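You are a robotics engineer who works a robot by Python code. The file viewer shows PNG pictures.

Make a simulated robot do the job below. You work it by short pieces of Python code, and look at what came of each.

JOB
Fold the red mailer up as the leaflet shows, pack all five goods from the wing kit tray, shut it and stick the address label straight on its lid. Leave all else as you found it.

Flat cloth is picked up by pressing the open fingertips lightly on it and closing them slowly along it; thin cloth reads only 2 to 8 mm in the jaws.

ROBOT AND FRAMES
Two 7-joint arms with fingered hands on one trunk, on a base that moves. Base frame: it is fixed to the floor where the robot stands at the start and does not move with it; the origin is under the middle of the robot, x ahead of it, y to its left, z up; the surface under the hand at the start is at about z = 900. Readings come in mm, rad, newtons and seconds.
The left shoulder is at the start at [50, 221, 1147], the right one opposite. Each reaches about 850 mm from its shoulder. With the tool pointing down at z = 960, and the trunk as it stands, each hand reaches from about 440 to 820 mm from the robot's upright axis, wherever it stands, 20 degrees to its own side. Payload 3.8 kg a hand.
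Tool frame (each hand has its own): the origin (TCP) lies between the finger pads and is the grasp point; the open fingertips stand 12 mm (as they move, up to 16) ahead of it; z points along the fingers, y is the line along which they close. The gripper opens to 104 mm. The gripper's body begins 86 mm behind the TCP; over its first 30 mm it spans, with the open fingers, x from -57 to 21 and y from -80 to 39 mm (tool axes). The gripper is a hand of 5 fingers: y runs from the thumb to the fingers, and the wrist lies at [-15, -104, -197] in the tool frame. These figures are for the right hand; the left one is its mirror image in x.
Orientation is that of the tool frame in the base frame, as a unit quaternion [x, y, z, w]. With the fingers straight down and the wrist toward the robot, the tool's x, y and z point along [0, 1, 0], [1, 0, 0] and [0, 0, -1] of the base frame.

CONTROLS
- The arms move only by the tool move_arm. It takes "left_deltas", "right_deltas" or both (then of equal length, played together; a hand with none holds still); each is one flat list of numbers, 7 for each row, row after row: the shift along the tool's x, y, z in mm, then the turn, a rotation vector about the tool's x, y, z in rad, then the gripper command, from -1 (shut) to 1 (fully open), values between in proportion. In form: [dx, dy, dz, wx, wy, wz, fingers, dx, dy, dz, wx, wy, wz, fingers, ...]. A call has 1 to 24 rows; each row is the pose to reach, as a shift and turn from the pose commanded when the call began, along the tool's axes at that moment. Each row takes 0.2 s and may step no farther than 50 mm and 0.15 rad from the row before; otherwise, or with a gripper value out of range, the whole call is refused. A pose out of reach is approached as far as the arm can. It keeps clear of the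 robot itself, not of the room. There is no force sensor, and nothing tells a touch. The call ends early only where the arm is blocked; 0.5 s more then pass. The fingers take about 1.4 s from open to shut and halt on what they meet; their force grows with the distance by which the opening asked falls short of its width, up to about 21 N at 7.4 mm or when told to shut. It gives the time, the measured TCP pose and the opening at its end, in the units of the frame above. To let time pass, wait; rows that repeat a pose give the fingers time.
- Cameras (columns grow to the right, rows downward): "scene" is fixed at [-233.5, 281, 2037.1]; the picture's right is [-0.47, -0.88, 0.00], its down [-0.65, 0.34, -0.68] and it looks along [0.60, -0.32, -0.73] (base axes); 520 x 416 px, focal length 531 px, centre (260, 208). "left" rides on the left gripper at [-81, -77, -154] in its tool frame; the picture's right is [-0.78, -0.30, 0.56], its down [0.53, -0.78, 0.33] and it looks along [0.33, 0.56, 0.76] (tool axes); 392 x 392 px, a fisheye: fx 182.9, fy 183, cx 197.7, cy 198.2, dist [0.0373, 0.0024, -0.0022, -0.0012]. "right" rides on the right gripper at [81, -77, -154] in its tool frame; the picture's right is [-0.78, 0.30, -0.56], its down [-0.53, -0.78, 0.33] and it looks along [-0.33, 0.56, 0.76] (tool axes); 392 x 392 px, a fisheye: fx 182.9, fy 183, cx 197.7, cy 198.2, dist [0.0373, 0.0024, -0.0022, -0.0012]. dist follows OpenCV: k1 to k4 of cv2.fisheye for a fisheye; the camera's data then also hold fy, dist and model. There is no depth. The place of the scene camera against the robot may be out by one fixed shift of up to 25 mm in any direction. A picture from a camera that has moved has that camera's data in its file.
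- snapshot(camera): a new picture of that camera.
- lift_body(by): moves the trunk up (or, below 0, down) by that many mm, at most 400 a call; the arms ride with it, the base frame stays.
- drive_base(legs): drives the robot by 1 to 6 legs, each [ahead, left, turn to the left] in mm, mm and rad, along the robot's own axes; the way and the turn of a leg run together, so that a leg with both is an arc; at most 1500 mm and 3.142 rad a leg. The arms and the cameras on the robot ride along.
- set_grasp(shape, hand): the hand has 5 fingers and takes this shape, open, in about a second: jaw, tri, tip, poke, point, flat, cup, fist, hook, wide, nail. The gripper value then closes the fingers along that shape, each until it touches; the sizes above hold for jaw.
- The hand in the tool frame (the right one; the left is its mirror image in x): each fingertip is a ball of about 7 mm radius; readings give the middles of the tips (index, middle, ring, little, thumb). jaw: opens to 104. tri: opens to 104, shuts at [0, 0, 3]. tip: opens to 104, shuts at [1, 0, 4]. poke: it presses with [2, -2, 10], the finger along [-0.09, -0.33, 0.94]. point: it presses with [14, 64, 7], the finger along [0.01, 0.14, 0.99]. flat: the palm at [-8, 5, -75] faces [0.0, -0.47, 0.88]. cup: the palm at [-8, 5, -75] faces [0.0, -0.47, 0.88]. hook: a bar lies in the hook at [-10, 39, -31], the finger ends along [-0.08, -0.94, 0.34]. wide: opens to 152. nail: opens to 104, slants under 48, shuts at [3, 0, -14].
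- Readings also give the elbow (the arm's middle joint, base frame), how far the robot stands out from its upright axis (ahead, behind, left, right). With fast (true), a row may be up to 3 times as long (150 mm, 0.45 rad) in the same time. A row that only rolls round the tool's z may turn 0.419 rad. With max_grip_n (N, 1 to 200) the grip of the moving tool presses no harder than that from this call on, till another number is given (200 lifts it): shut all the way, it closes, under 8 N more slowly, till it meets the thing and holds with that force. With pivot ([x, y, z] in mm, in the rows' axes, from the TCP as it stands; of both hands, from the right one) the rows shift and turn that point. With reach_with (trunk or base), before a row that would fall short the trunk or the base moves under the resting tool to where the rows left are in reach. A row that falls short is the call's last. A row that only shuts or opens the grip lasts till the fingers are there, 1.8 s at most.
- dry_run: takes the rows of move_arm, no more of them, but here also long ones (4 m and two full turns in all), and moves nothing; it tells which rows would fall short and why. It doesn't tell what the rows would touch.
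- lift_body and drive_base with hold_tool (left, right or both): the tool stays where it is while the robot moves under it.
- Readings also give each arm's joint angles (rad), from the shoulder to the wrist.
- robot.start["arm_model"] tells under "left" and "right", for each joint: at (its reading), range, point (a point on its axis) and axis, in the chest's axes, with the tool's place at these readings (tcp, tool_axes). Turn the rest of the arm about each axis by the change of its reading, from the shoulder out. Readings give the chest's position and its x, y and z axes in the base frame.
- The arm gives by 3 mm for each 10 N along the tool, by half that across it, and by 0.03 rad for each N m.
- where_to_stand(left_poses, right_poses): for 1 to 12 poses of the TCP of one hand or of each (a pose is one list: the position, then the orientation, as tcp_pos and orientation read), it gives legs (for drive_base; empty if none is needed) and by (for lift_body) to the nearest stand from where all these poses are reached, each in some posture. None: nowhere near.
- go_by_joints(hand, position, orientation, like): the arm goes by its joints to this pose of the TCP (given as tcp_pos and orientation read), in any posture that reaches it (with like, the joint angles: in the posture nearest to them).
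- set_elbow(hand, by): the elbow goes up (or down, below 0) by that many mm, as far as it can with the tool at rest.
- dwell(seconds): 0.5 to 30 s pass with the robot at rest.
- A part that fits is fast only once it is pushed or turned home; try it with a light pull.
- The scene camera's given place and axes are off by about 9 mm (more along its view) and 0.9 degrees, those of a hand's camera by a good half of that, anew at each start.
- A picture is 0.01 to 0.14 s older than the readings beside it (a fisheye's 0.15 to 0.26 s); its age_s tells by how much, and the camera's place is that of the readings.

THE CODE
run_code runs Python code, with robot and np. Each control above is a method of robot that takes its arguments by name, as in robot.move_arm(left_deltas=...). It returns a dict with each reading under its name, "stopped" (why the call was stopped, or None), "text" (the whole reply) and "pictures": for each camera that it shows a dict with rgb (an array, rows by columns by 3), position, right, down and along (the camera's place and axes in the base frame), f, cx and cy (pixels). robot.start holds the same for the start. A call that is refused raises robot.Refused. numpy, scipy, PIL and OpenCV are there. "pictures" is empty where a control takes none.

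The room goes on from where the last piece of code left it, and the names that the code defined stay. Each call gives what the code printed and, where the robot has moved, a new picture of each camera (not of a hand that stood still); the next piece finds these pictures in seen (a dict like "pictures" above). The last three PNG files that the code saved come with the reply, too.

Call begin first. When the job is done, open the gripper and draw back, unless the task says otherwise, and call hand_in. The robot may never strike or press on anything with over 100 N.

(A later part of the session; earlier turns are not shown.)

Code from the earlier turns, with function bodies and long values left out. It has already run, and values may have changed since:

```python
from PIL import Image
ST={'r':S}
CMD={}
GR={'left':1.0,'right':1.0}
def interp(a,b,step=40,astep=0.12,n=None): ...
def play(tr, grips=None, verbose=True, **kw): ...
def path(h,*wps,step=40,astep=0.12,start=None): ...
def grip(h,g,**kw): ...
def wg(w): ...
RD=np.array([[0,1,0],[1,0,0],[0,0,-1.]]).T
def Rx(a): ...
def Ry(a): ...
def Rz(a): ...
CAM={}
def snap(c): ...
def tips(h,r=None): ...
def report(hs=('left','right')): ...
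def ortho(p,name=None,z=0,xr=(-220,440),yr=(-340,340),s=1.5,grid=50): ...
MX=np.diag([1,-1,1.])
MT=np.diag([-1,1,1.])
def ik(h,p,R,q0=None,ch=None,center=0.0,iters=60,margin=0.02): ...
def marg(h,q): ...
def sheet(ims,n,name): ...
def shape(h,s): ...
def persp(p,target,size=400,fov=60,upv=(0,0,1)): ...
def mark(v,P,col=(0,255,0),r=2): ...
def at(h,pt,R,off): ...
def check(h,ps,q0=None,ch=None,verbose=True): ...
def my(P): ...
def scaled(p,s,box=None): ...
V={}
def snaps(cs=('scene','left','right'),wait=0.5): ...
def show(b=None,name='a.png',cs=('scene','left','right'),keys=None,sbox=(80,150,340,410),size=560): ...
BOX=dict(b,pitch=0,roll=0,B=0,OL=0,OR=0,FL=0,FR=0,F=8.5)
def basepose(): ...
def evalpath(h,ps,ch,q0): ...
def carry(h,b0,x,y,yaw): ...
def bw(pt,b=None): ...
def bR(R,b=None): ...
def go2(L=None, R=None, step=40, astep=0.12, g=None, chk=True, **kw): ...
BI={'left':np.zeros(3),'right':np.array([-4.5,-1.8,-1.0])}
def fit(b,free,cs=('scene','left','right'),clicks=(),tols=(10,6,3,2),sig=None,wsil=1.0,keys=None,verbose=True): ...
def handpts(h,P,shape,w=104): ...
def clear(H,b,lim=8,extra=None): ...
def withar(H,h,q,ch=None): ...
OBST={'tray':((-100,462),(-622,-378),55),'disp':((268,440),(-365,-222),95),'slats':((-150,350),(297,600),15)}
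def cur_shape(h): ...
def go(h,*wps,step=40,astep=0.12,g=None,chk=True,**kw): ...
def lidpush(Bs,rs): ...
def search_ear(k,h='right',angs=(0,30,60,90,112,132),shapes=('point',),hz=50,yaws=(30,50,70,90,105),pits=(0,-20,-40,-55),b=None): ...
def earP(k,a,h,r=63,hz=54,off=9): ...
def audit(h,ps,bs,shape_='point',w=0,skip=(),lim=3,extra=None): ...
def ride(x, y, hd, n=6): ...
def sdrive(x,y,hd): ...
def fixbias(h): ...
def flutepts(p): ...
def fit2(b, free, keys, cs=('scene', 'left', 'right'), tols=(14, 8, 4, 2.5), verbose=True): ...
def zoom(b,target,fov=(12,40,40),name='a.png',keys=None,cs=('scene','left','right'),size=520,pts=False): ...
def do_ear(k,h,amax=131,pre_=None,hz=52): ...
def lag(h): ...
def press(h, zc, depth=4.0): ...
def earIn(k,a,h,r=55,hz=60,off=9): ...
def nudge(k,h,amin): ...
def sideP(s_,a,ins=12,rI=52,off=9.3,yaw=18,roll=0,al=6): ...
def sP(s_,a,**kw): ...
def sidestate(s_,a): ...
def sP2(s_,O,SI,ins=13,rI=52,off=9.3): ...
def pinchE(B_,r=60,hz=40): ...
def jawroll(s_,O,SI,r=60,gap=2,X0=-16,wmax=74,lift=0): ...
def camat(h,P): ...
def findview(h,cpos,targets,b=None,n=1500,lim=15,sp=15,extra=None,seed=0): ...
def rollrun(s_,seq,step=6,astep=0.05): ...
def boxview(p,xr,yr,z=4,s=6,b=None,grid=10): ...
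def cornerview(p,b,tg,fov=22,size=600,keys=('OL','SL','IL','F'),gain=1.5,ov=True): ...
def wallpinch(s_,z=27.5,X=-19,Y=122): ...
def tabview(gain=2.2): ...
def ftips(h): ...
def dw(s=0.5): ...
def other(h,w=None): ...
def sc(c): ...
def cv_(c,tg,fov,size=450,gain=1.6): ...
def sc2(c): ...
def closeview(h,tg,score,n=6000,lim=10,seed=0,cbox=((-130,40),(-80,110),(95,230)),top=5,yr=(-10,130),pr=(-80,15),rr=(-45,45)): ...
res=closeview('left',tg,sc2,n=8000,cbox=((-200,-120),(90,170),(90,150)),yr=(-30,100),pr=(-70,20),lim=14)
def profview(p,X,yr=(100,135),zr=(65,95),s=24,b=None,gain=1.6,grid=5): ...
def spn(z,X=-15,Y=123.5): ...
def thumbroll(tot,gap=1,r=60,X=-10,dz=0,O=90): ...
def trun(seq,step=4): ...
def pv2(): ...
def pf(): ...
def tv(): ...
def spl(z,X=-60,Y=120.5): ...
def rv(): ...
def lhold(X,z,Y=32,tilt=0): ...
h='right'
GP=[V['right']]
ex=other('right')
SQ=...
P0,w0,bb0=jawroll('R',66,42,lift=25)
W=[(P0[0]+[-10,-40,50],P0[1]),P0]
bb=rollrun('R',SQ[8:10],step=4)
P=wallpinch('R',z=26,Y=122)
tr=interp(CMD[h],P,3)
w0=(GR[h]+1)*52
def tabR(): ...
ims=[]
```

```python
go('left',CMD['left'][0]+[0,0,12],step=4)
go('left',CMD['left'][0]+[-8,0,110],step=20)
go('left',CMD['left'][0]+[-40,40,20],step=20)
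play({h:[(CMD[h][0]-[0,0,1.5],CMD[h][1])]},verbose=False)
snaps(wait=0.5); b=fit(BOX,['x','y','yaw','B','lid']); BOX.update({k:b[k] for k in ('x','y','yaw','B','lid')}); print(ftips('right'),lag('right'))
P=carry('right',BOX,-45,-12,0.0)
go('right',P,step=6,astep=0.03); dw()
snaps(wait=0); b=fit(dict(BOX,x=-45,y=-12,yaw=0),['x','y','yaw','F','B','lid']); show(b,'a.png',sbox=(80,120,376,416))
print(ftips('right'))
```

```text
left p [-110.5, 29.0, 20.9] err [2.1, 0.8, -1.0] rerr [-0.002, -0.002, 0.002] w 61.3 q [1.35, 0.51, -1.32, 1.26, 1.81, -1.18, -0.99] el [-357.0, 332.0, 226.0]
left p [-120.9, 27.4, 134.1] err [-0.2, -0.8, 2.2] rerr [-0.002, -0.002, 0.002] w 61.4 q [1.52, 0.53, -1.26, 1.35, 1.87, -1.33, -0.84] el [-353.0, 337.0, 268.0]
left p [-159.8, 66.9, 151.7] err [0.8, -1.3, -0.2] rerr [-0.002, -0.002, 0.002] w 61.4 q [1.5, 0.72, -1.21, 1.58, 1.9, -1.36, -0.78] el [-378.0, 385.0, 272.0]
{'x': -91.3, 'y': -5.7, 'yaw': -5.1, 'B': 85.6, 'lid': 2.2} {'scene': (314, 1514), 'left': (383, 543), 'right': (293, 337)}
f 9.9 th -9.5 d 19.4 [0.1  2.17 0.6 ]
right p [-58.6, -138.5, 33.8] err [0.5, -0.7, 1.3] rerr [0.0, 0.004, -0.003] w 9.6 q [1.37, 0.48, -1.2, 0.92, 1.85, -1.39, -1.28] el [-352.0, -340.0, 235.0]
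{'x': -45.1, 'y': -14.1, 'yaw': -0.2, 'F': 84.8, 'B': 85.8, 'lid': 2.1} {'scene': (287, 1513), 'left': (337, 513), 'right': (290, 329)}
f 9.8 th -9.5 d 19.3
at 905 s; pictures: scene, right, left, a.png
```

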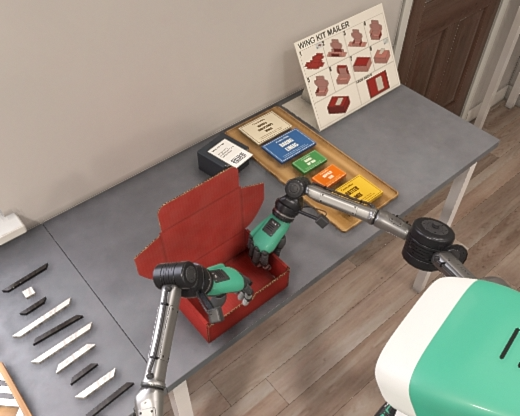

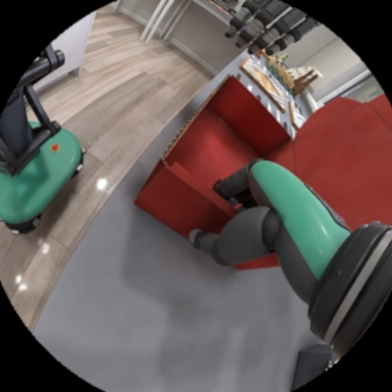

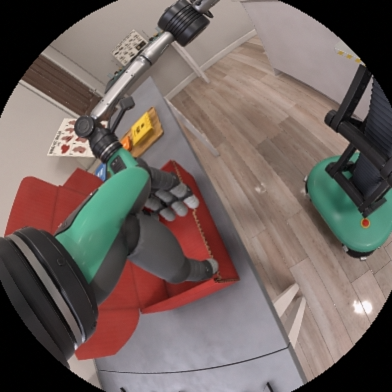

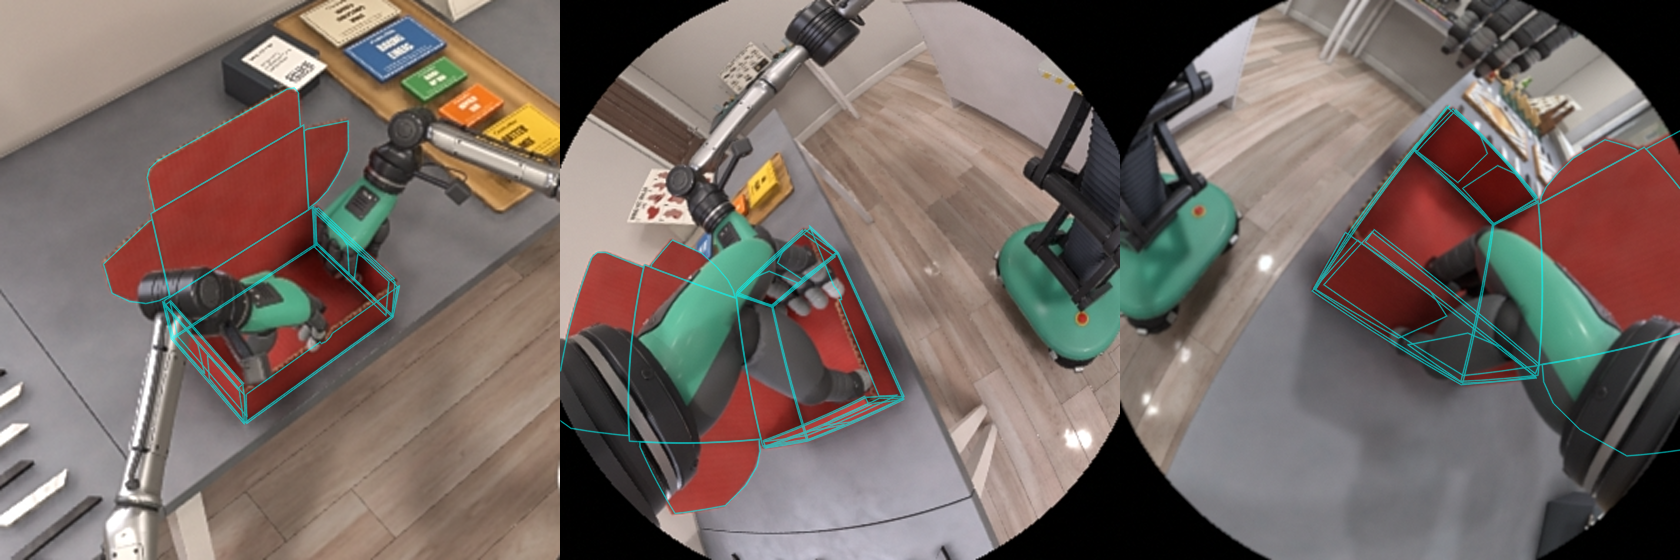

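```python
BOX.update({k:b[k] for k in ('x','y','yaw','B','lid')}); BOX['F']=85.3
ex=other('left',9); q0=np.array(ST['r']['left_joint angles']); out=[]; ax=np.array([0.01,0.14,0.99])
for yaw in (30,45,60,75,90,105):
    for pit in (-25,-15,-5,5):
      for rol in (-25,-15,-5,5,15):
        R0=Rz(yaw)@Ry(pit)@Rx(rol)@RD; tilt=np.degrees(np.arccos(-(R0@ax)[2]/np.linalg.norm(ax)))
        if tilt>30: continue
        R=bR(MX@R0@MT); P=at('left',bw([-61,-121.5,91]),R,'point')
        H=handpts('left',P,'point',0); c=clear(H,BOX,25,ex); c={k:v for k,v in c.items() if not (k.startswith('index-') and 'other' not in k)}
        m=min(list(c.values())+[40])
        if m<7: continue
        q,e,er=ik('left',*P,q0)
        if e>1: continue
        out.append((round(float(min(m,20)+20*min(marg('left',q),0.4)-tilt*0.3),1),yaw,pit,rol,round(tilt),round(m),round(marg('left',q),2),min(c,key=c.get) if c else ''))
out.sort(reverse=True)
for o in out[:12]: print(o)
```

```text
(26.4, 60, 5, -5, 5, 21, 0.75, 'index-other palm')
(26.4, 45, 5, -5, 5, 21, 0.74, 'index-other palm')
(26.4, 30, 5, -5, 5, 22, 0.67, 'index-other palm')
(26.1, 30, 5, 5, 6, 20, 0.75, 'index-other palm')
(24.2, 45, 5, 5, 6, 18, 0.78, 'index-other palm')
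(23.9, 45, -5, -5, 14, 21, 0.76, 'thumb-F')
(23.9, 30, -5, -5, 14, 23, 0.72, 'thumb-F')
(23.7, 45, -5, 5, 14, 20, 0.81, 'thumb-F')
(23.7, 30, -5, 5, 14, 22, 0.72, 'thumb-F')
(23.6, 60, 5, -15, 15, 25, 0.75, 'curl-other palm')
(23.6, 45, 5, -15, 15, 25, 0.69, 'index-other palm')
(23.6, 30, 5, -15, 15, 24, 0.59, 'index-other palm')
at 905 s; pictures: none, as the robot has not moved
```

```python
h='left'
shape(h,'point'); dw(1.0)
Rl=bR(MX@Rz(55)@Ry(0)@Rx(-6)@RD@MT)
def spl(z,X=-61,Y=-121.5): return at('left',bw([X,Y,z])-BI['left'],Rl,'point')
W=[(spl(150)[0]+[-30,50,0],Rl),(spl(120)[0]+[-8,8,0],Rl),spl(102)]
tr=path(h,*W,step=15); audit(h,tr,[BOX]*len(tr),lim=4,extra=ex); check(h,tr)
go(h,*W[:2],step=25); fixbias(h); go(h,spl(101),step=8); dw()
snaps(wait=0)
t=tips('left')[0]; print(t,bw([-61,-121.5,101]))
ims=[]
for c in ('left','right'):
    v=persp(V[c],bw([-62,-120,88]),700,30); v['rgb']=np.ascontiguousarray(np.clip(v['rgb']*1.4,0,255).astype(np.uint8)); mark(v,t[None],(0,255,0),4); mark(v,np.array([[t[0],t[1],85.5]]),(0,255,255),3); mark(v,bw([-78,-119.5,86])[None],(255,255,0),3); ims.append(v['rgb'])
sheet(ims,2,'a.png')
```

```text
audit left {'index-other palm': 22.2, 'index-FR': 11.3, 'index-OR': 10.0, 'index-SR': 7.5, 'index-IR': 7.5}
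  check left True margin,joint,row (0.67, 4, 6) q end [1.57, 0.41, -1.46, 1.63, 1.22, -1.06, 0.28]
left p [-137.4, -67.2, 121.6] err [2.2, 0.8, -0.4] rerr [0.004, 0.003, 0.0] w 0.1 q [1.59, 0.44, -1.44, 1.68, 1.25, -1.09, 0.29] el [-337.0, 313.0, 288.0]
  bias left [ 1.6   0.6  -0.42]
left p [-133.5, -76.6, 101.0] err [-0.6, -0.3, -1.9] rerr [0.004, 0.003, 0.0] w 0.1 q [1.56, 0.41, -1.46, 1.64, 1.22, -1.06, 0.28] el [-336.0, 303.0, 277.0]
[-109.65 -136.02   99.54] [-106.59 -135.35  101.  ]
at 912 s; pictures: scene, left, a.png
```

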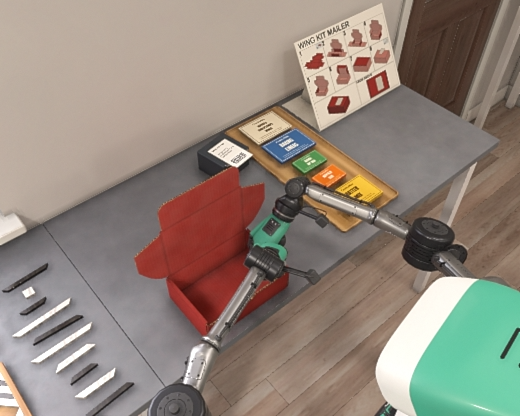

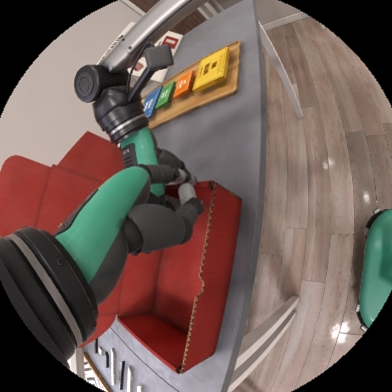

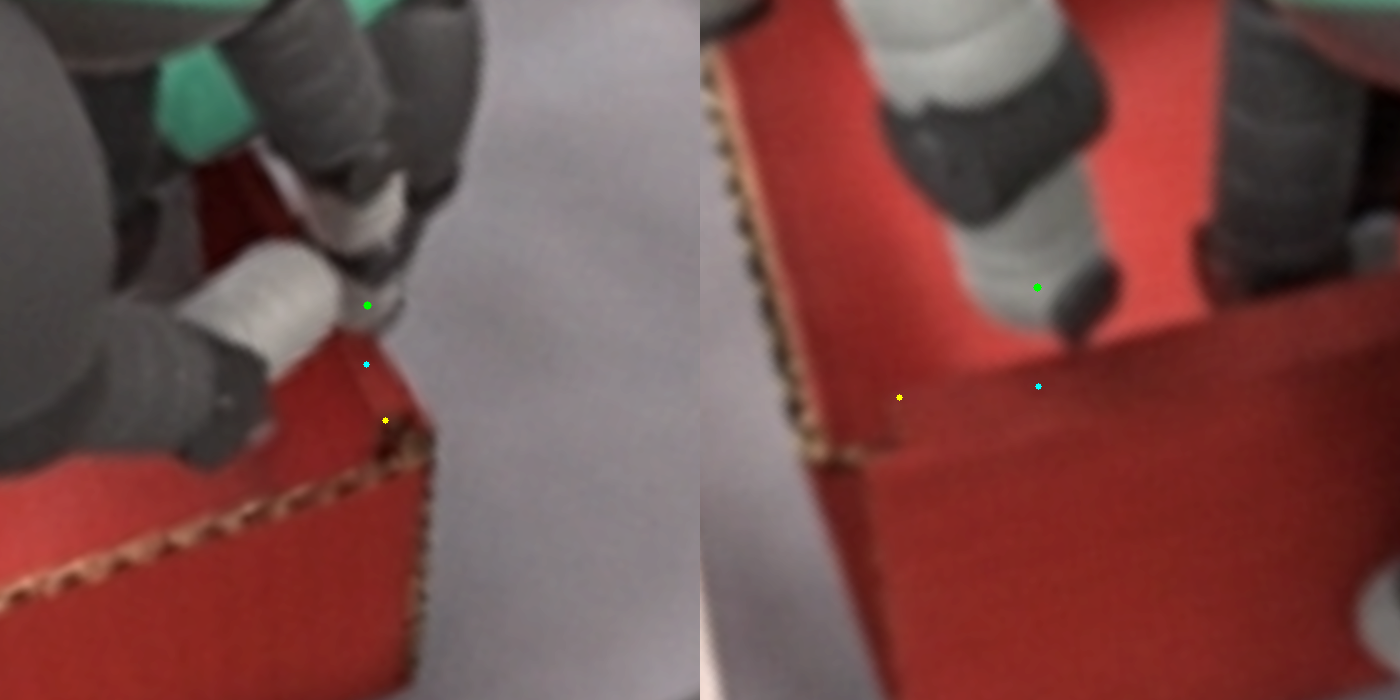

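```python
def rv():
    return (np.clip(persp(snap('right'),bw([-70,-120,84]),450,20)['rgb']*1.6,0,255).astype(np.uint8),np.clip(persp(snap('left'),bw([-70,-120,84]),450,16)['rgb']*1.6,0,255).astype(np.uint8))
A_=[];C_=[]; BI['left']=np.array([0.5,0,-1.])
play({'left':interp(CMD['left'],spl(94,Y=-121.5),3)},verbose=False); dw()
grip('right',-1,verbose=False,max_grip_n=5); dw(0.8); print(ftips('right'),ST['r']['right_width'],np.round(lag('left'),1))
a,c=rv(); A_.append(a); C_.append(c)
for z in (90,87,84,81,78,76):
    play({'left':interp(CMD['left'],spl(z,Y=-121.5),2)},verbose=False); dw()
    print(z,np.round(lag('left'),1),np.round(tips('left')[0],1),ftips('right'),np.round(lag('right'),1))
    if z in (87,81,76): a,c=rv(); A_.append(a); C_.append(c)
    if lag('left')[2]>11: break
sheet(A_+C_,len(A_),'a.png')
```

```text
f 11.5 th -9.9 d 21.4 8.6 [-0.6  0.6 -0.2]
90 [ 0.8  0.1 -0.4] [-106.6 -134.5   90.6] f 11.5 th -9.9 d 21.4 [ 1.1 -1.4  1.5]
87 [1.3 0.7 2.1] [-105.4 -134.6   90.4] f 11.5 th -9.9 d 21.4 [ 0.9 -1.4  1.5]
84 [ 1.9 -0.5  3.2] [-104.5 -135.3   89.4] f 11.5 th -9.9 d 21.4 [ 0.7 -1.3  1.6]
81 [ 0.2 -1.5  6.4] [-106.9 -136.4   89.7] f 11.5 th -9.9 d 21.4 [-0.4 -0.6  3.4]
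78 [ 0.5 -1.5  7.9] [-106.2 -137.    89.1] f 11.5 th -11.6 d 23.1 [-0.6 -0.6  3.5]
76 [ 0.3 -0.1 10.4] [-106.7 -136.5   90.1] f 11.5 th -11.2 d 22.7 [-0.8 -0.5  3.7]
at 932 s; pictures: scene, left, a.png
```

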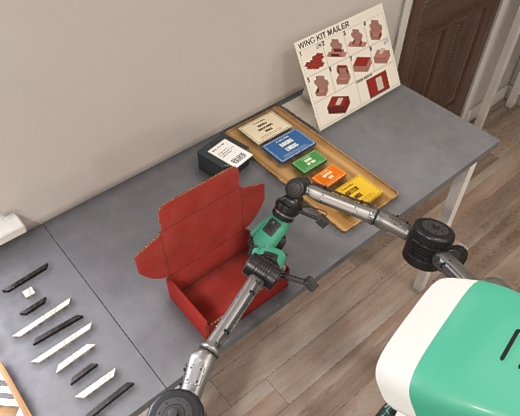

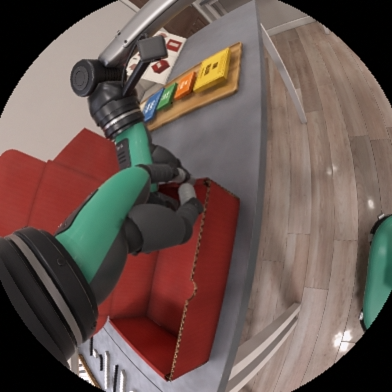

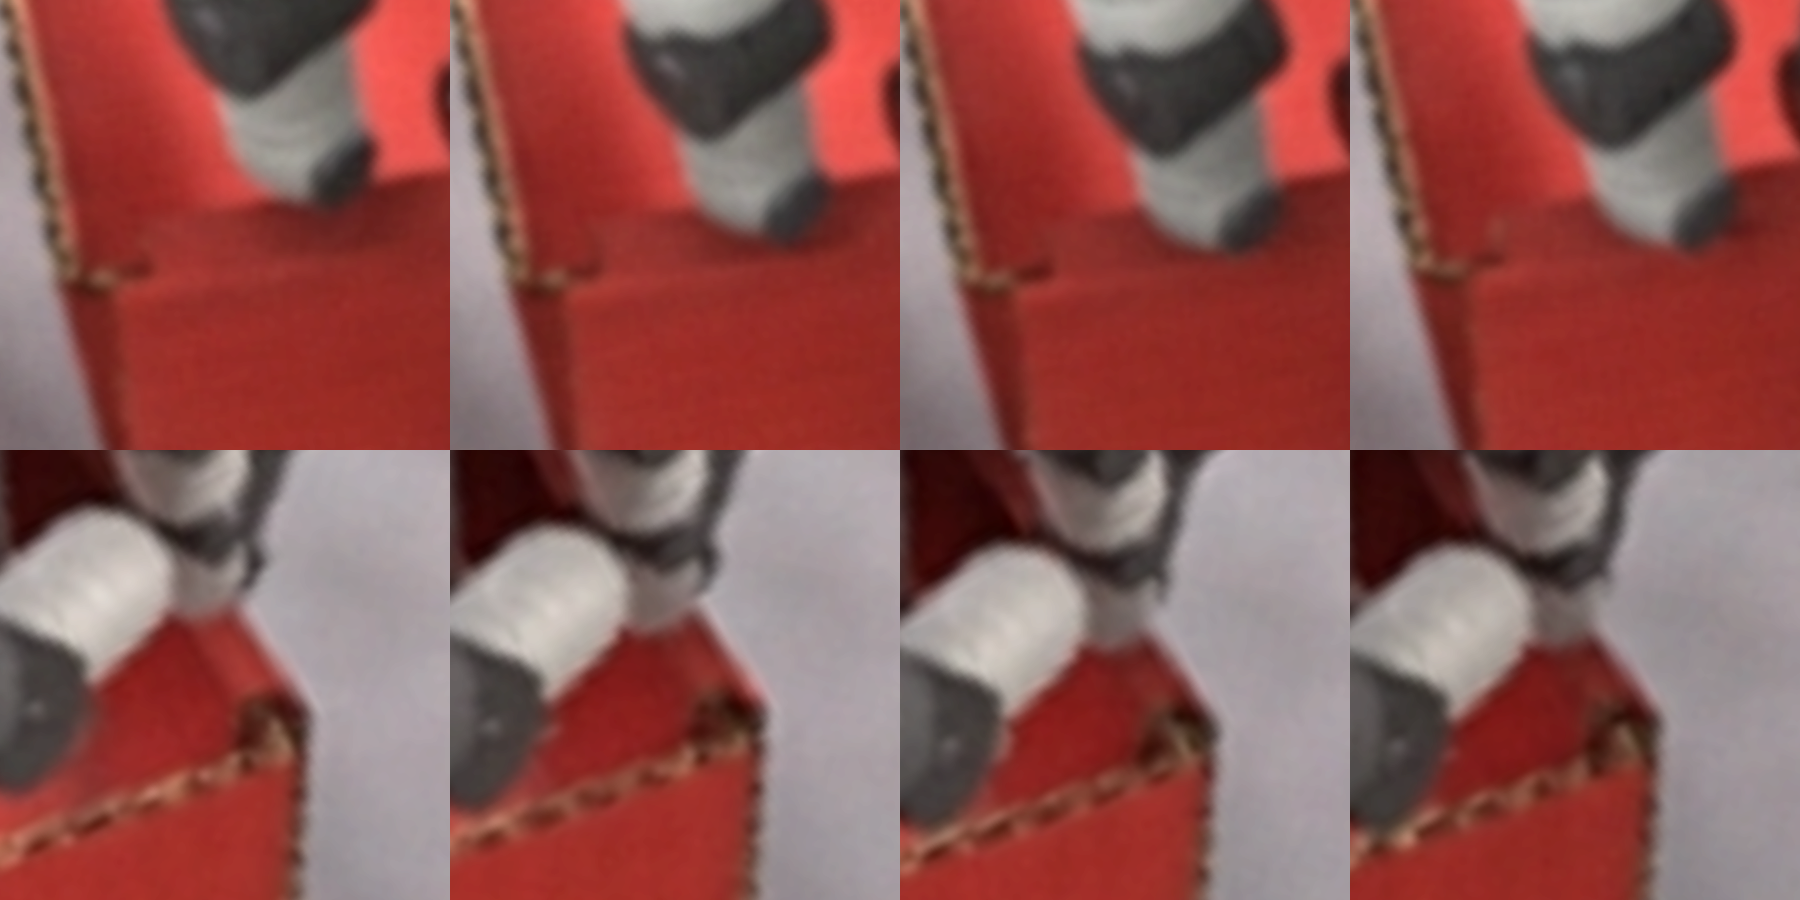

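```python
grip('right',wg(22),verbose=False); dw(1.0); print(ftips('right'),np.round(lag('left'),1),np.round(tips('left')[0],1))
play({'left':interp(CMD['left'],spl(100,Y=-121.5),3)},verbose=False); dw()
go('left',CMD['left'][0]+[-10,110,50],step=20)
dw(); i1=tabR()
grip('right',wg(45),verbose=False,max_grip_n=200); dw(1.5); print(ftips('right')); i2=tabR()
sheet([i1,i2],2,'a.png'); snaps(wait=0)
zoom(None,bw([-20,-110,40]),fov=(12,45,75),name='b.png',size=600)
```

```text
f 18.0 th -18.7 d 36.7 [ 0.8 -2.2 10.2] [-106.5 -137.8   88.6]
left p [-140.4, 36.6, 152.7] err [1.3, 2.4, 0.3] rerr [0.002, 0.0, 0.0] w 0.2 q [1.61, 0.75, -1.36, 1.84, 1.4, -1.12, 0.12] el [-381.0, 391.0, 288.0]
f 30.2 th -29.7 d 59.9
at 944 s; pictures: scene, right, left, a.png, b.png
```

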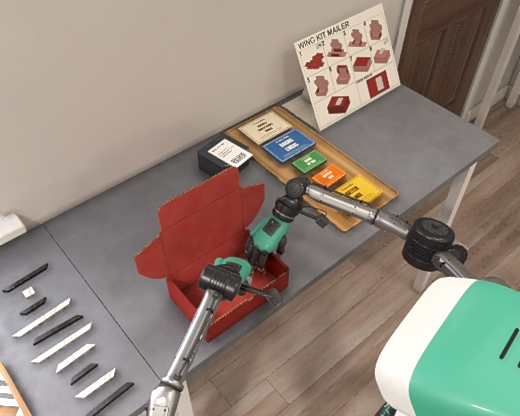

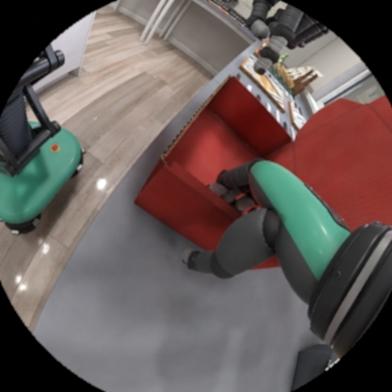

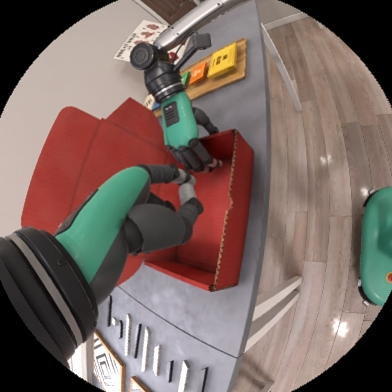

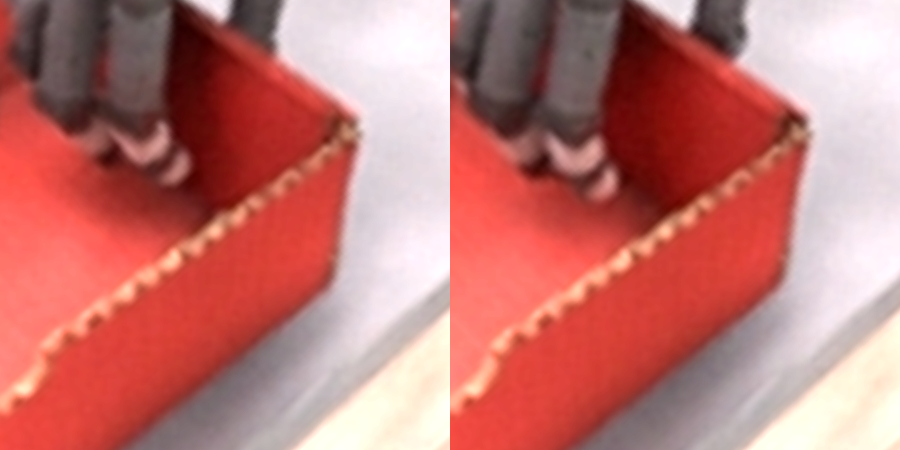

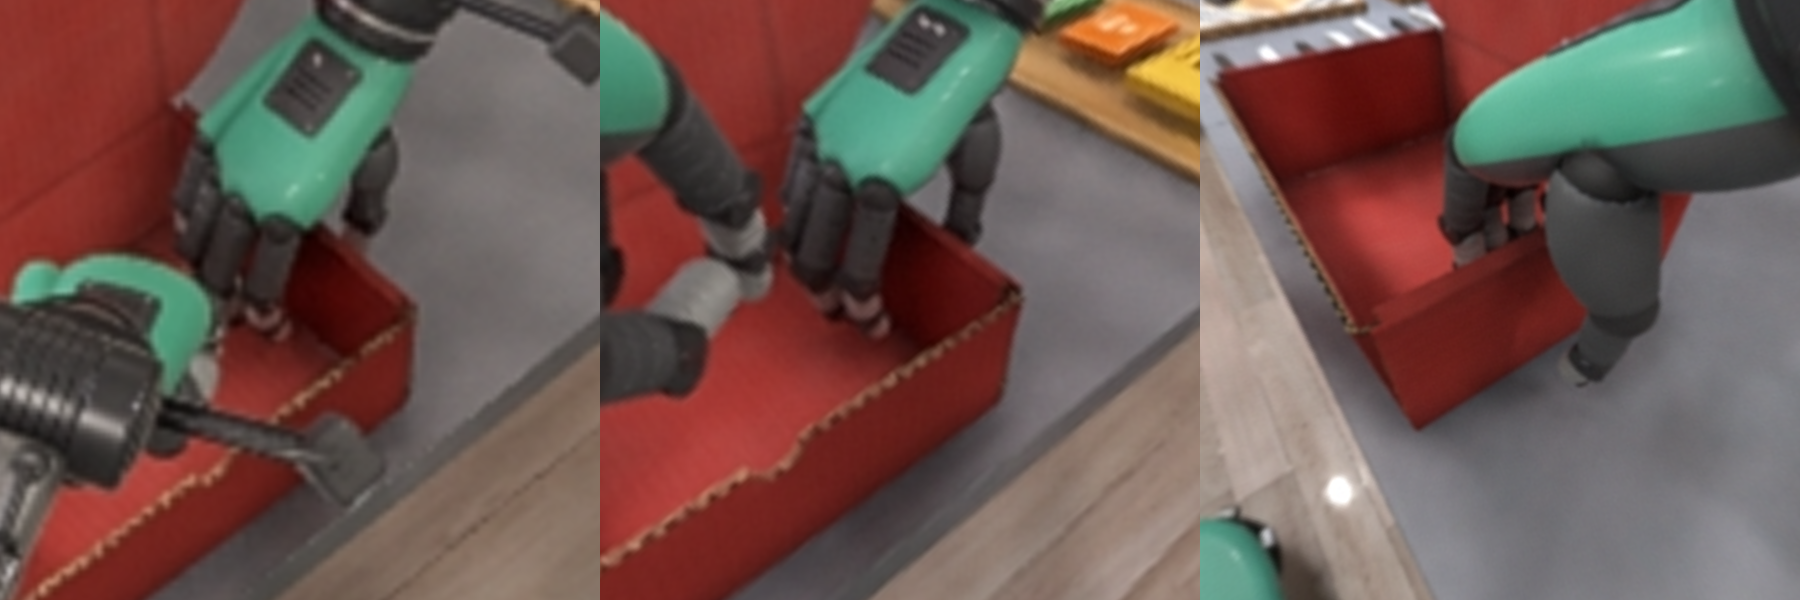

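```python
h='right'
go(h,CMD[h][0]+[0,0,110],step=12)
go('left',CMD['left'][0]+[-30,130,20],step=30)
grip(h,-1)
snaps(wait=0.5); BOX.update(SR=80,IR=100)
b=fit(BOX,['x','y','yaw','F','B','lid']); BOX.update({k:b[k] for k in ('x','y','yaw','B','lid')})
Rv=res[4][1]; RvR=bR(MX@(Rz(-5.4)@Rv)@MT); cpos=bw([-150,-112,103]); P=(cpos-RvR@CAM['right'][0],RvR); print(P[0])
W=[(CMD[h][0]+[-30,-90,20],CMD[h][1]),(P[0]+[-30,-10,70],P[1]),P]; ex=other('right')
tr=path(h,*W,step=15,astep=0.08); audit(h,tr,[BOX]*len(tr),'jaw',0,lim=6,extra=ex); check(h,tr)
go(h,*W,step=25); snaps(wait=0.8)
Image.fromarray(profview(V['right'],-78,yr=(-135,-105),zr=(70,92),s=26,gain=1.8)).save('a.png')
show(BOX,'b.png',sbox=(80,120,376,416))
```

```text
right p [-60.8, -138.1, 141.8] err [-1.7, -0.3, -0.7] rerr [0.004, 0.004, -0.007] w 43.1 q [1.54, 0.49, -1.17, 0.95, 1.88, -1.53, -1.15] el [-350.0, -342.0, 277.0]
left p [-168.9, 165.2, 172.8] err [2.8, 0.9, 0.4] rerr [0.002, 0.0, 0.0] w 0.2 q [1.56, 1.14, -1.25, 1.98, 1.61, -1.14, -0.15] el [-466.0, 468.0, 299.0]
right p [-60.7, -137.9, 141.5] err [-1.7, -0.1, -1.0] rerr [0.004, 0.004, -0.007] w 0.0 q [1.53, 0.49, -1.17, 0.95, 1.88, -1.53, -1.16] el [-346.0, -341.0, 280.0]
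{'x': -44.9, 'y': -15.8, 'yaw': -0.6, 'F': 86.3, 'B': 84.4, 'lid': 3.5} {'scene': (233, 1356), 'left': (249, 276), 'right': (390, 449)}
[ -39.39 -229.15   70.87]
  audit right {}
  check right True margin,joint,row (0.37, 4, 26) q end [0.94, 0.95, -1.16, 1.94, -0.21, -1.0, 1.06]
right p [-39.5, -228.1, 71.9] err [-0.2, 1.0, 1.0] rerr [0.004, -0.002, -0.001] w 0.0 q [0.95, 0.96, -1.17, 1.95, -0.2, -1.01, 1.07] el [-466.0, -452.0, 185.0]
at 957 s; pictures: scene, right, left, a.png, b.png
```

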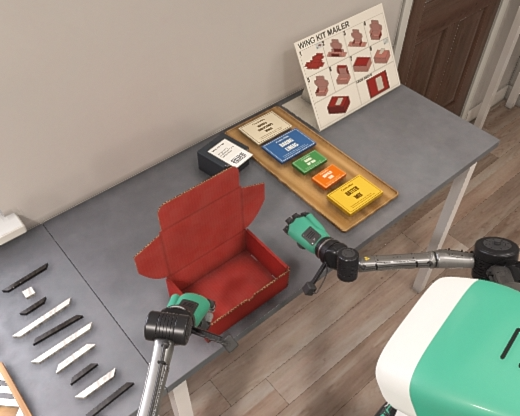

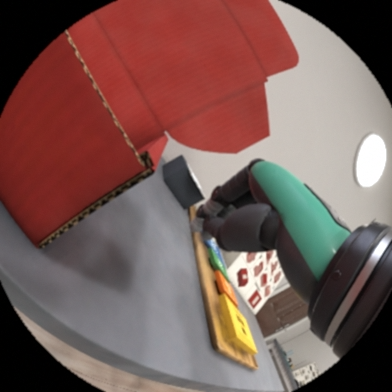

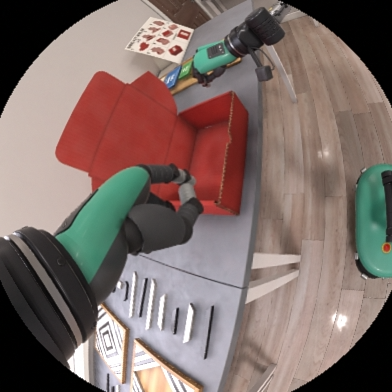

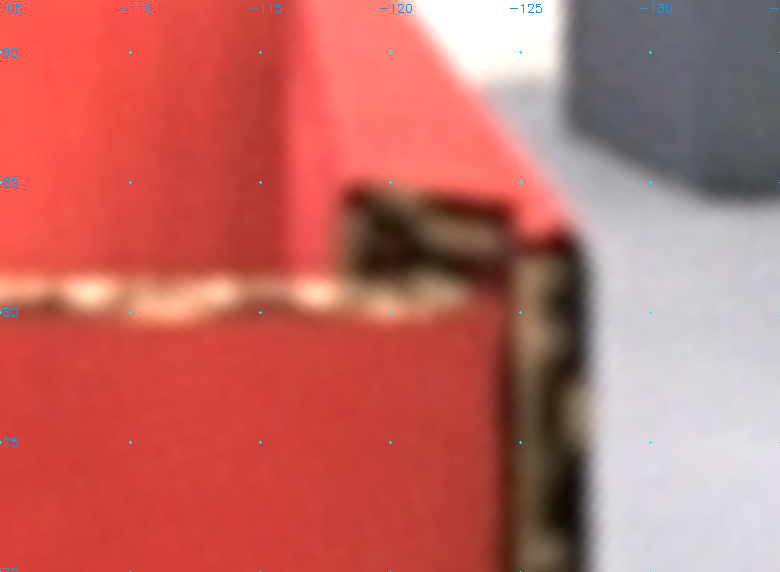

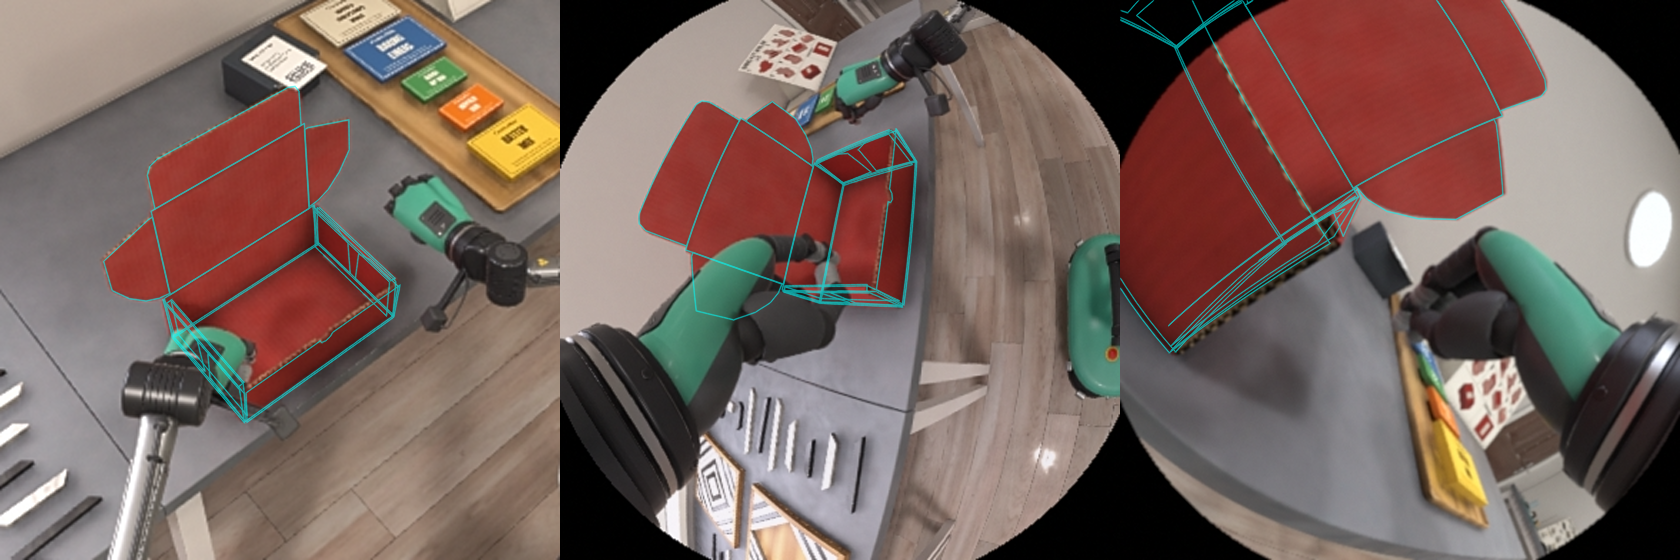

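```python
BOX.update(F=86,B=85)
GP.append(V['right'])
go('right',CMD['right'][0]+[-40,-20,110],step=30)
go2(L=[(np.array([-210,230,230.]),bR(MX@Rz(30)@Ry(-20)@RD@MT))],R=[(np.array([-170,-300,230.]),Rz(15)@Ry(-20)@RD)],step=30)
shape('left','jaw'); dw(1.0); grip('left',-1)
print(ST['r']['stands out'],basepose())
```

```text
right p [-82.0, -250.1, 179.0] err [-2.6, -0.9, -1.9] rerr [0.004, -0.002, -0.001] w 0.0 q [1.08, 1.16, -1.06, 2.22, 0.11, -1.11, 0.92] el [-493.0, -484.0, 237.0]
left p [-209.9, 231.2, 229.5] err [0.1, 1.2, -0.5] rerr [-0.001, -0.0, 0.004] w 0.2 q [1.55, 1.66, -1.19, 2.32, 1.59, -0.78, 0.21] el [-613.0, 509.0, 309.0]
right p [-171.9, -299.4, 231.2] err [-1.9, 0.6, 1.2] rerr [0.002, 0.004, 0.002] w 0.0 q [1.21, 1.63, -0.86, 2.23, 1.34, -0.84, 0.49] el [-605.0, -521.0, 313.0]
left p [-208.7, 229.2, 229.4] err [1.3, -0.8, -0.6] rerr [-0.001, -0.001, 0.001] w 0.1 q [1.55, 1.66, -1.19, 2.32, 1.58, -0.78, 0.22] el [-611.0, 507.0, 312.0]
[517.0, 367.0, 582.0, 582.0] (np.float64(-652.7848730268073), np.float64(-3.061133935930289), np.float64(0.005905364878350028))
at 967 s; pictures: scene, right, left
```

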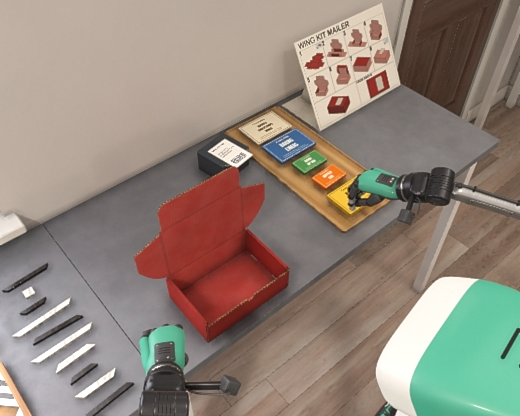

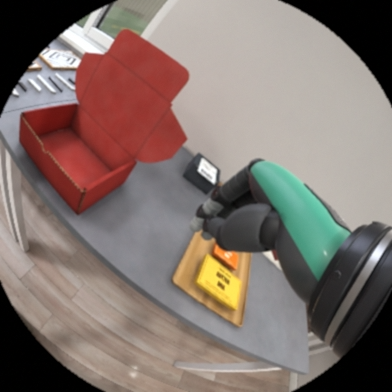

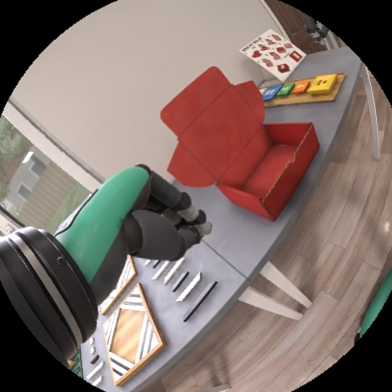

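```python
bx,by,_=basepose(); out=[]
for dx,dy,z in ((250,430,280),(200,460,260),(300,420,330),(280,480,300)):
    for yaw in (-30,-10,10,30):
        for pit in (-10,-25,-40):
            P=(np.array([bx+dx,by+dy,z],float),MX@Rz(yaw)@Ry(pit)@RD@MT); m=evalpath('left',path('left',P,step=40),None,np.array(ST['r']['left_joint angles']))
            out.append((round(m,2),dx,dy,z,yaw,pit))
out.sort(reverse=True); print(out[:8])
```

```text
[(0.2, 300, 420, 330, 30, -10), (0.2, 280, 480, 300, 30, -10), (0.18, 300, 420, 330, 30, -25), (0.18, 280, 480, 300, 30, -25), (0.17, 300, 420, 330, 10, -10), (0.17, 280, 480, 300, 10, -10), (0.16, 280, 480, 300, 30, -40), (0.16, 250, 430, 280, 30, -10)]
at 967 s; pictures: none, as the robot has not moved
```

```python
go('left',(np.array([bx+280,by+480,300.]),MX@Rz(30)@Ry(-10)@RD@MT),step=35)
sdrive(-590,-230,0)
h='right'; report([h])
go(h,(np.array([-30,-440,150.]),Rz(10)@Ry(-5)@RD),step=35)
snaps(('right','scene'),wait=0.8); GP.append(V['right'])
go(h,(np.array([110,-420,130.]),Rz(10)@Ry(-15)@RD),step=35)
snaps(('right',),wait=0.8); GP.append(V['right'])
sheet([ortho(p,None,z=25,xr=(-130,480),yr=(-660,-340),s=1.5) for p in (V['scene'],GP[0],GP[-2],GP[-1])],4,'a.png')
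```

```text
left p [-376.0, 475.8, 300.4] err [-3.3, -1.1, 0.4] rerr [-0.006, -0.004, -0.003] w 0.1 q [1.79, 2.14, -1.11, 1.92, 2.22, -1.47, -0.6] el [-752.0, 478.0, 300.0]
base [-589.9 -231.7   -0.3]
right p [-110.0, -523.9, 231.0] err [0.0, 0.0, 0.0] rerr [0.0, 0.0, 0.0] w 0.0 q [1.2, 1.63, -0.87, 2.23, 1.34, -0.83, 0.49] el [-545.0, -745.0, 314.0]
right p [-28.7, -440.7, 150.0] err [1.3, -0.7, -0.0] rerr [-0.004, 0.002, -0.003] w 0.0 q [1.25, 0.99, -0.98, 1.89, 1.0, -1.27, 0.64] el [-384.0, -683.0, 243.0]
right p [108.2, -417.6, 129.1] err [-1.8, 2.4, -0.9] rerr [-0.0, 0.001, 0.003] w 0.0 q [1.3, 0.67, -1.04, 1.38, 0.84, -0.97, 0.49] el [-322.0, -616.0, 229.0]
at 977 s; pictures: scene, right, left, a.png
```

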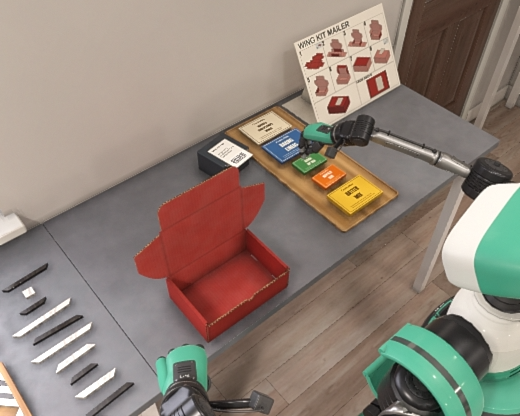

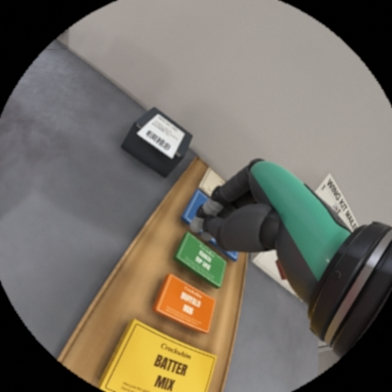

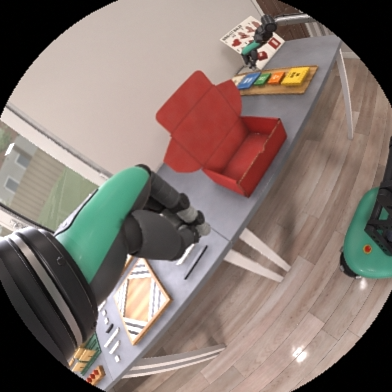

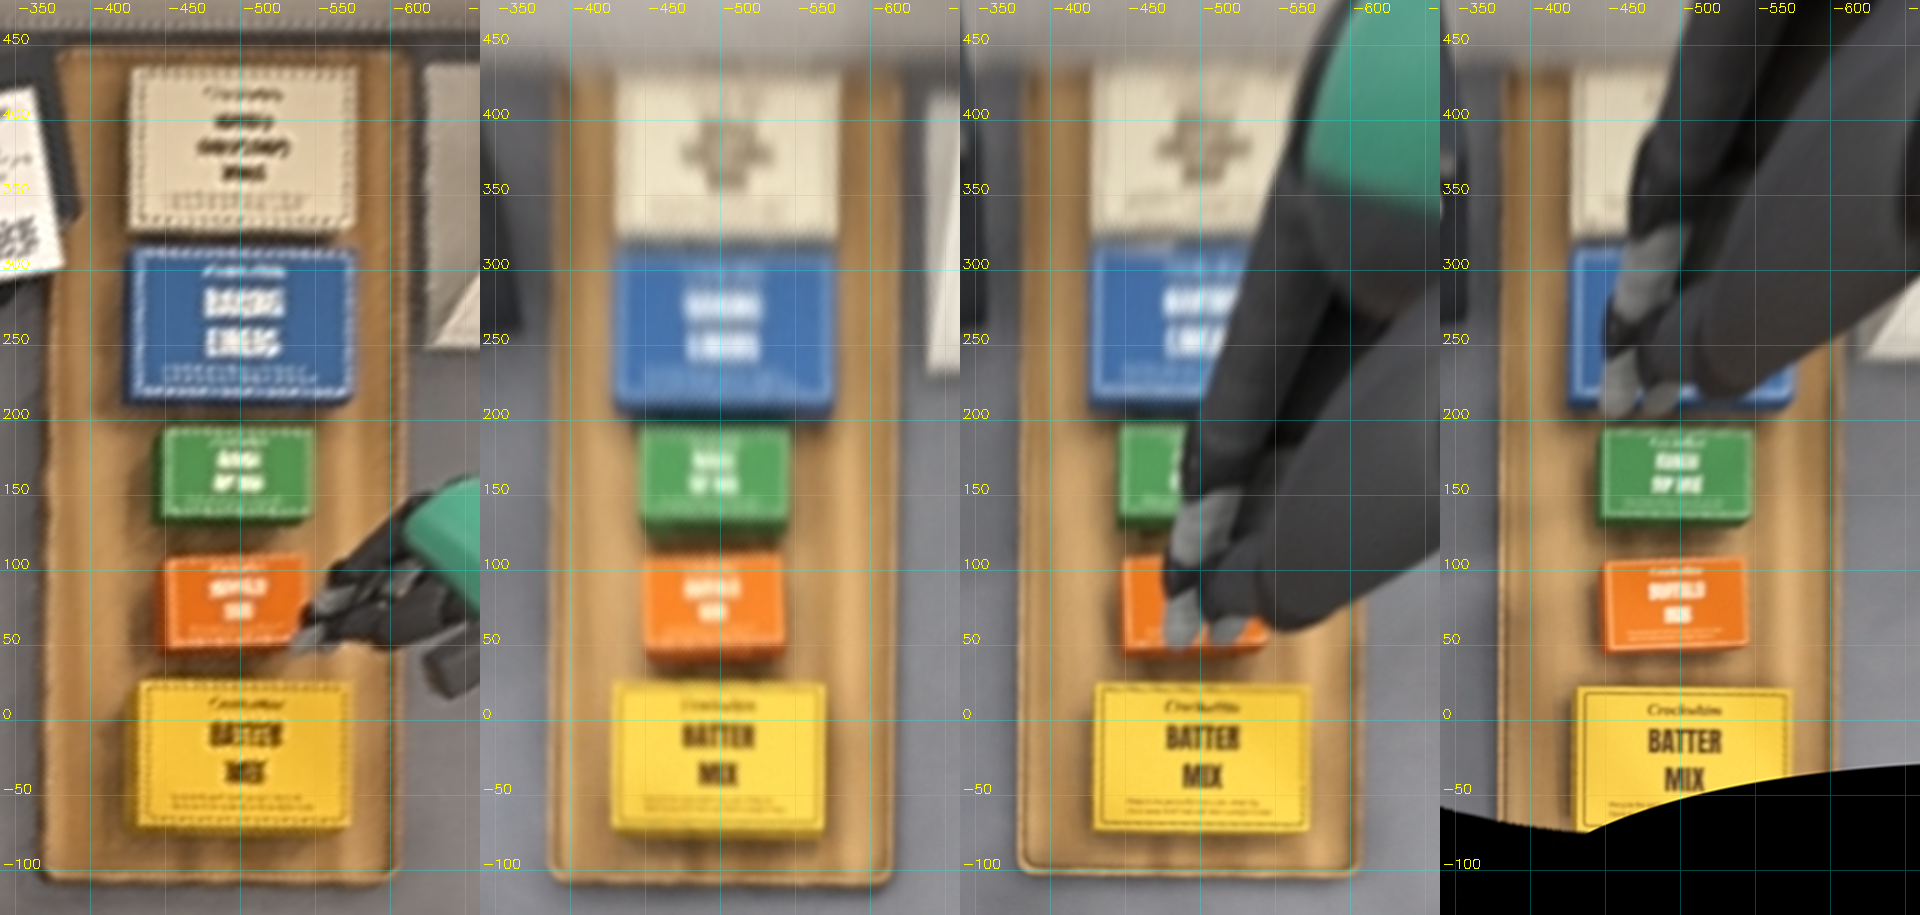

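```python
OBST['tray']=((-105,462),(-612,-375),32)
h='right'
def tryview(cpos,targets,**kw):
    P=findview(h,np.array(cpos,float),targets,extra=other(h),**kw); tr=path(h,P,step=20)
    mid=((P[0]+CMD[h][0])/2+[0,0,40],tr[len(tr)//2][1]); tr=path(h,mid,P,step=15,astep=0.08)
    audit(h,tr,[BOX]*len(tr),cur_shape(h),(GR[h]+1)*52,lim=8); go(h,mid,P,step=30); snaps((h,),wait=0.8); GP.append(V[h]); print('cam',np.round(V[h]['position']))
tryview([-130,-380,110],[[-70,-430,5],[-70,-570,5],[20,-430,5],[110,-445,5]],n=3000)
tryview([70,-370,120],[[50,-445,5],[200,-440,5],[310,-425,5],[200,-570,10]],n=3000)
sheet([scaled(p,2.2)['rgb'] for p in GP[-2:]],2,'a.png')
```

```text
audit right {}
right p [-6.0, -508.6, 74.4] err [0.7, -1.1, 2.1] rerr [-0.002, -0.005, -0.001] w 0.0 q [0.78, 1.06, -1.08, 2.03, -0.4, -1.15, 1.48] el [-441.0, -693.0, 183.0]
cam [-140. -383.  109.]
  audit right {}
right p [154.8, -511.8, 72.5] err [-0.1, 0.6, 1.9] rerr [-0.0, 0.004, -0.001] w 0.0 q [1.4, 0.33, -1.13, 0.74, 0.5, -1.1, 0.23] el [-274.0, -521.0, 244.0]
cam [  63. -375.  162.]
at 983 s; pictures: scene, right, a.png
```

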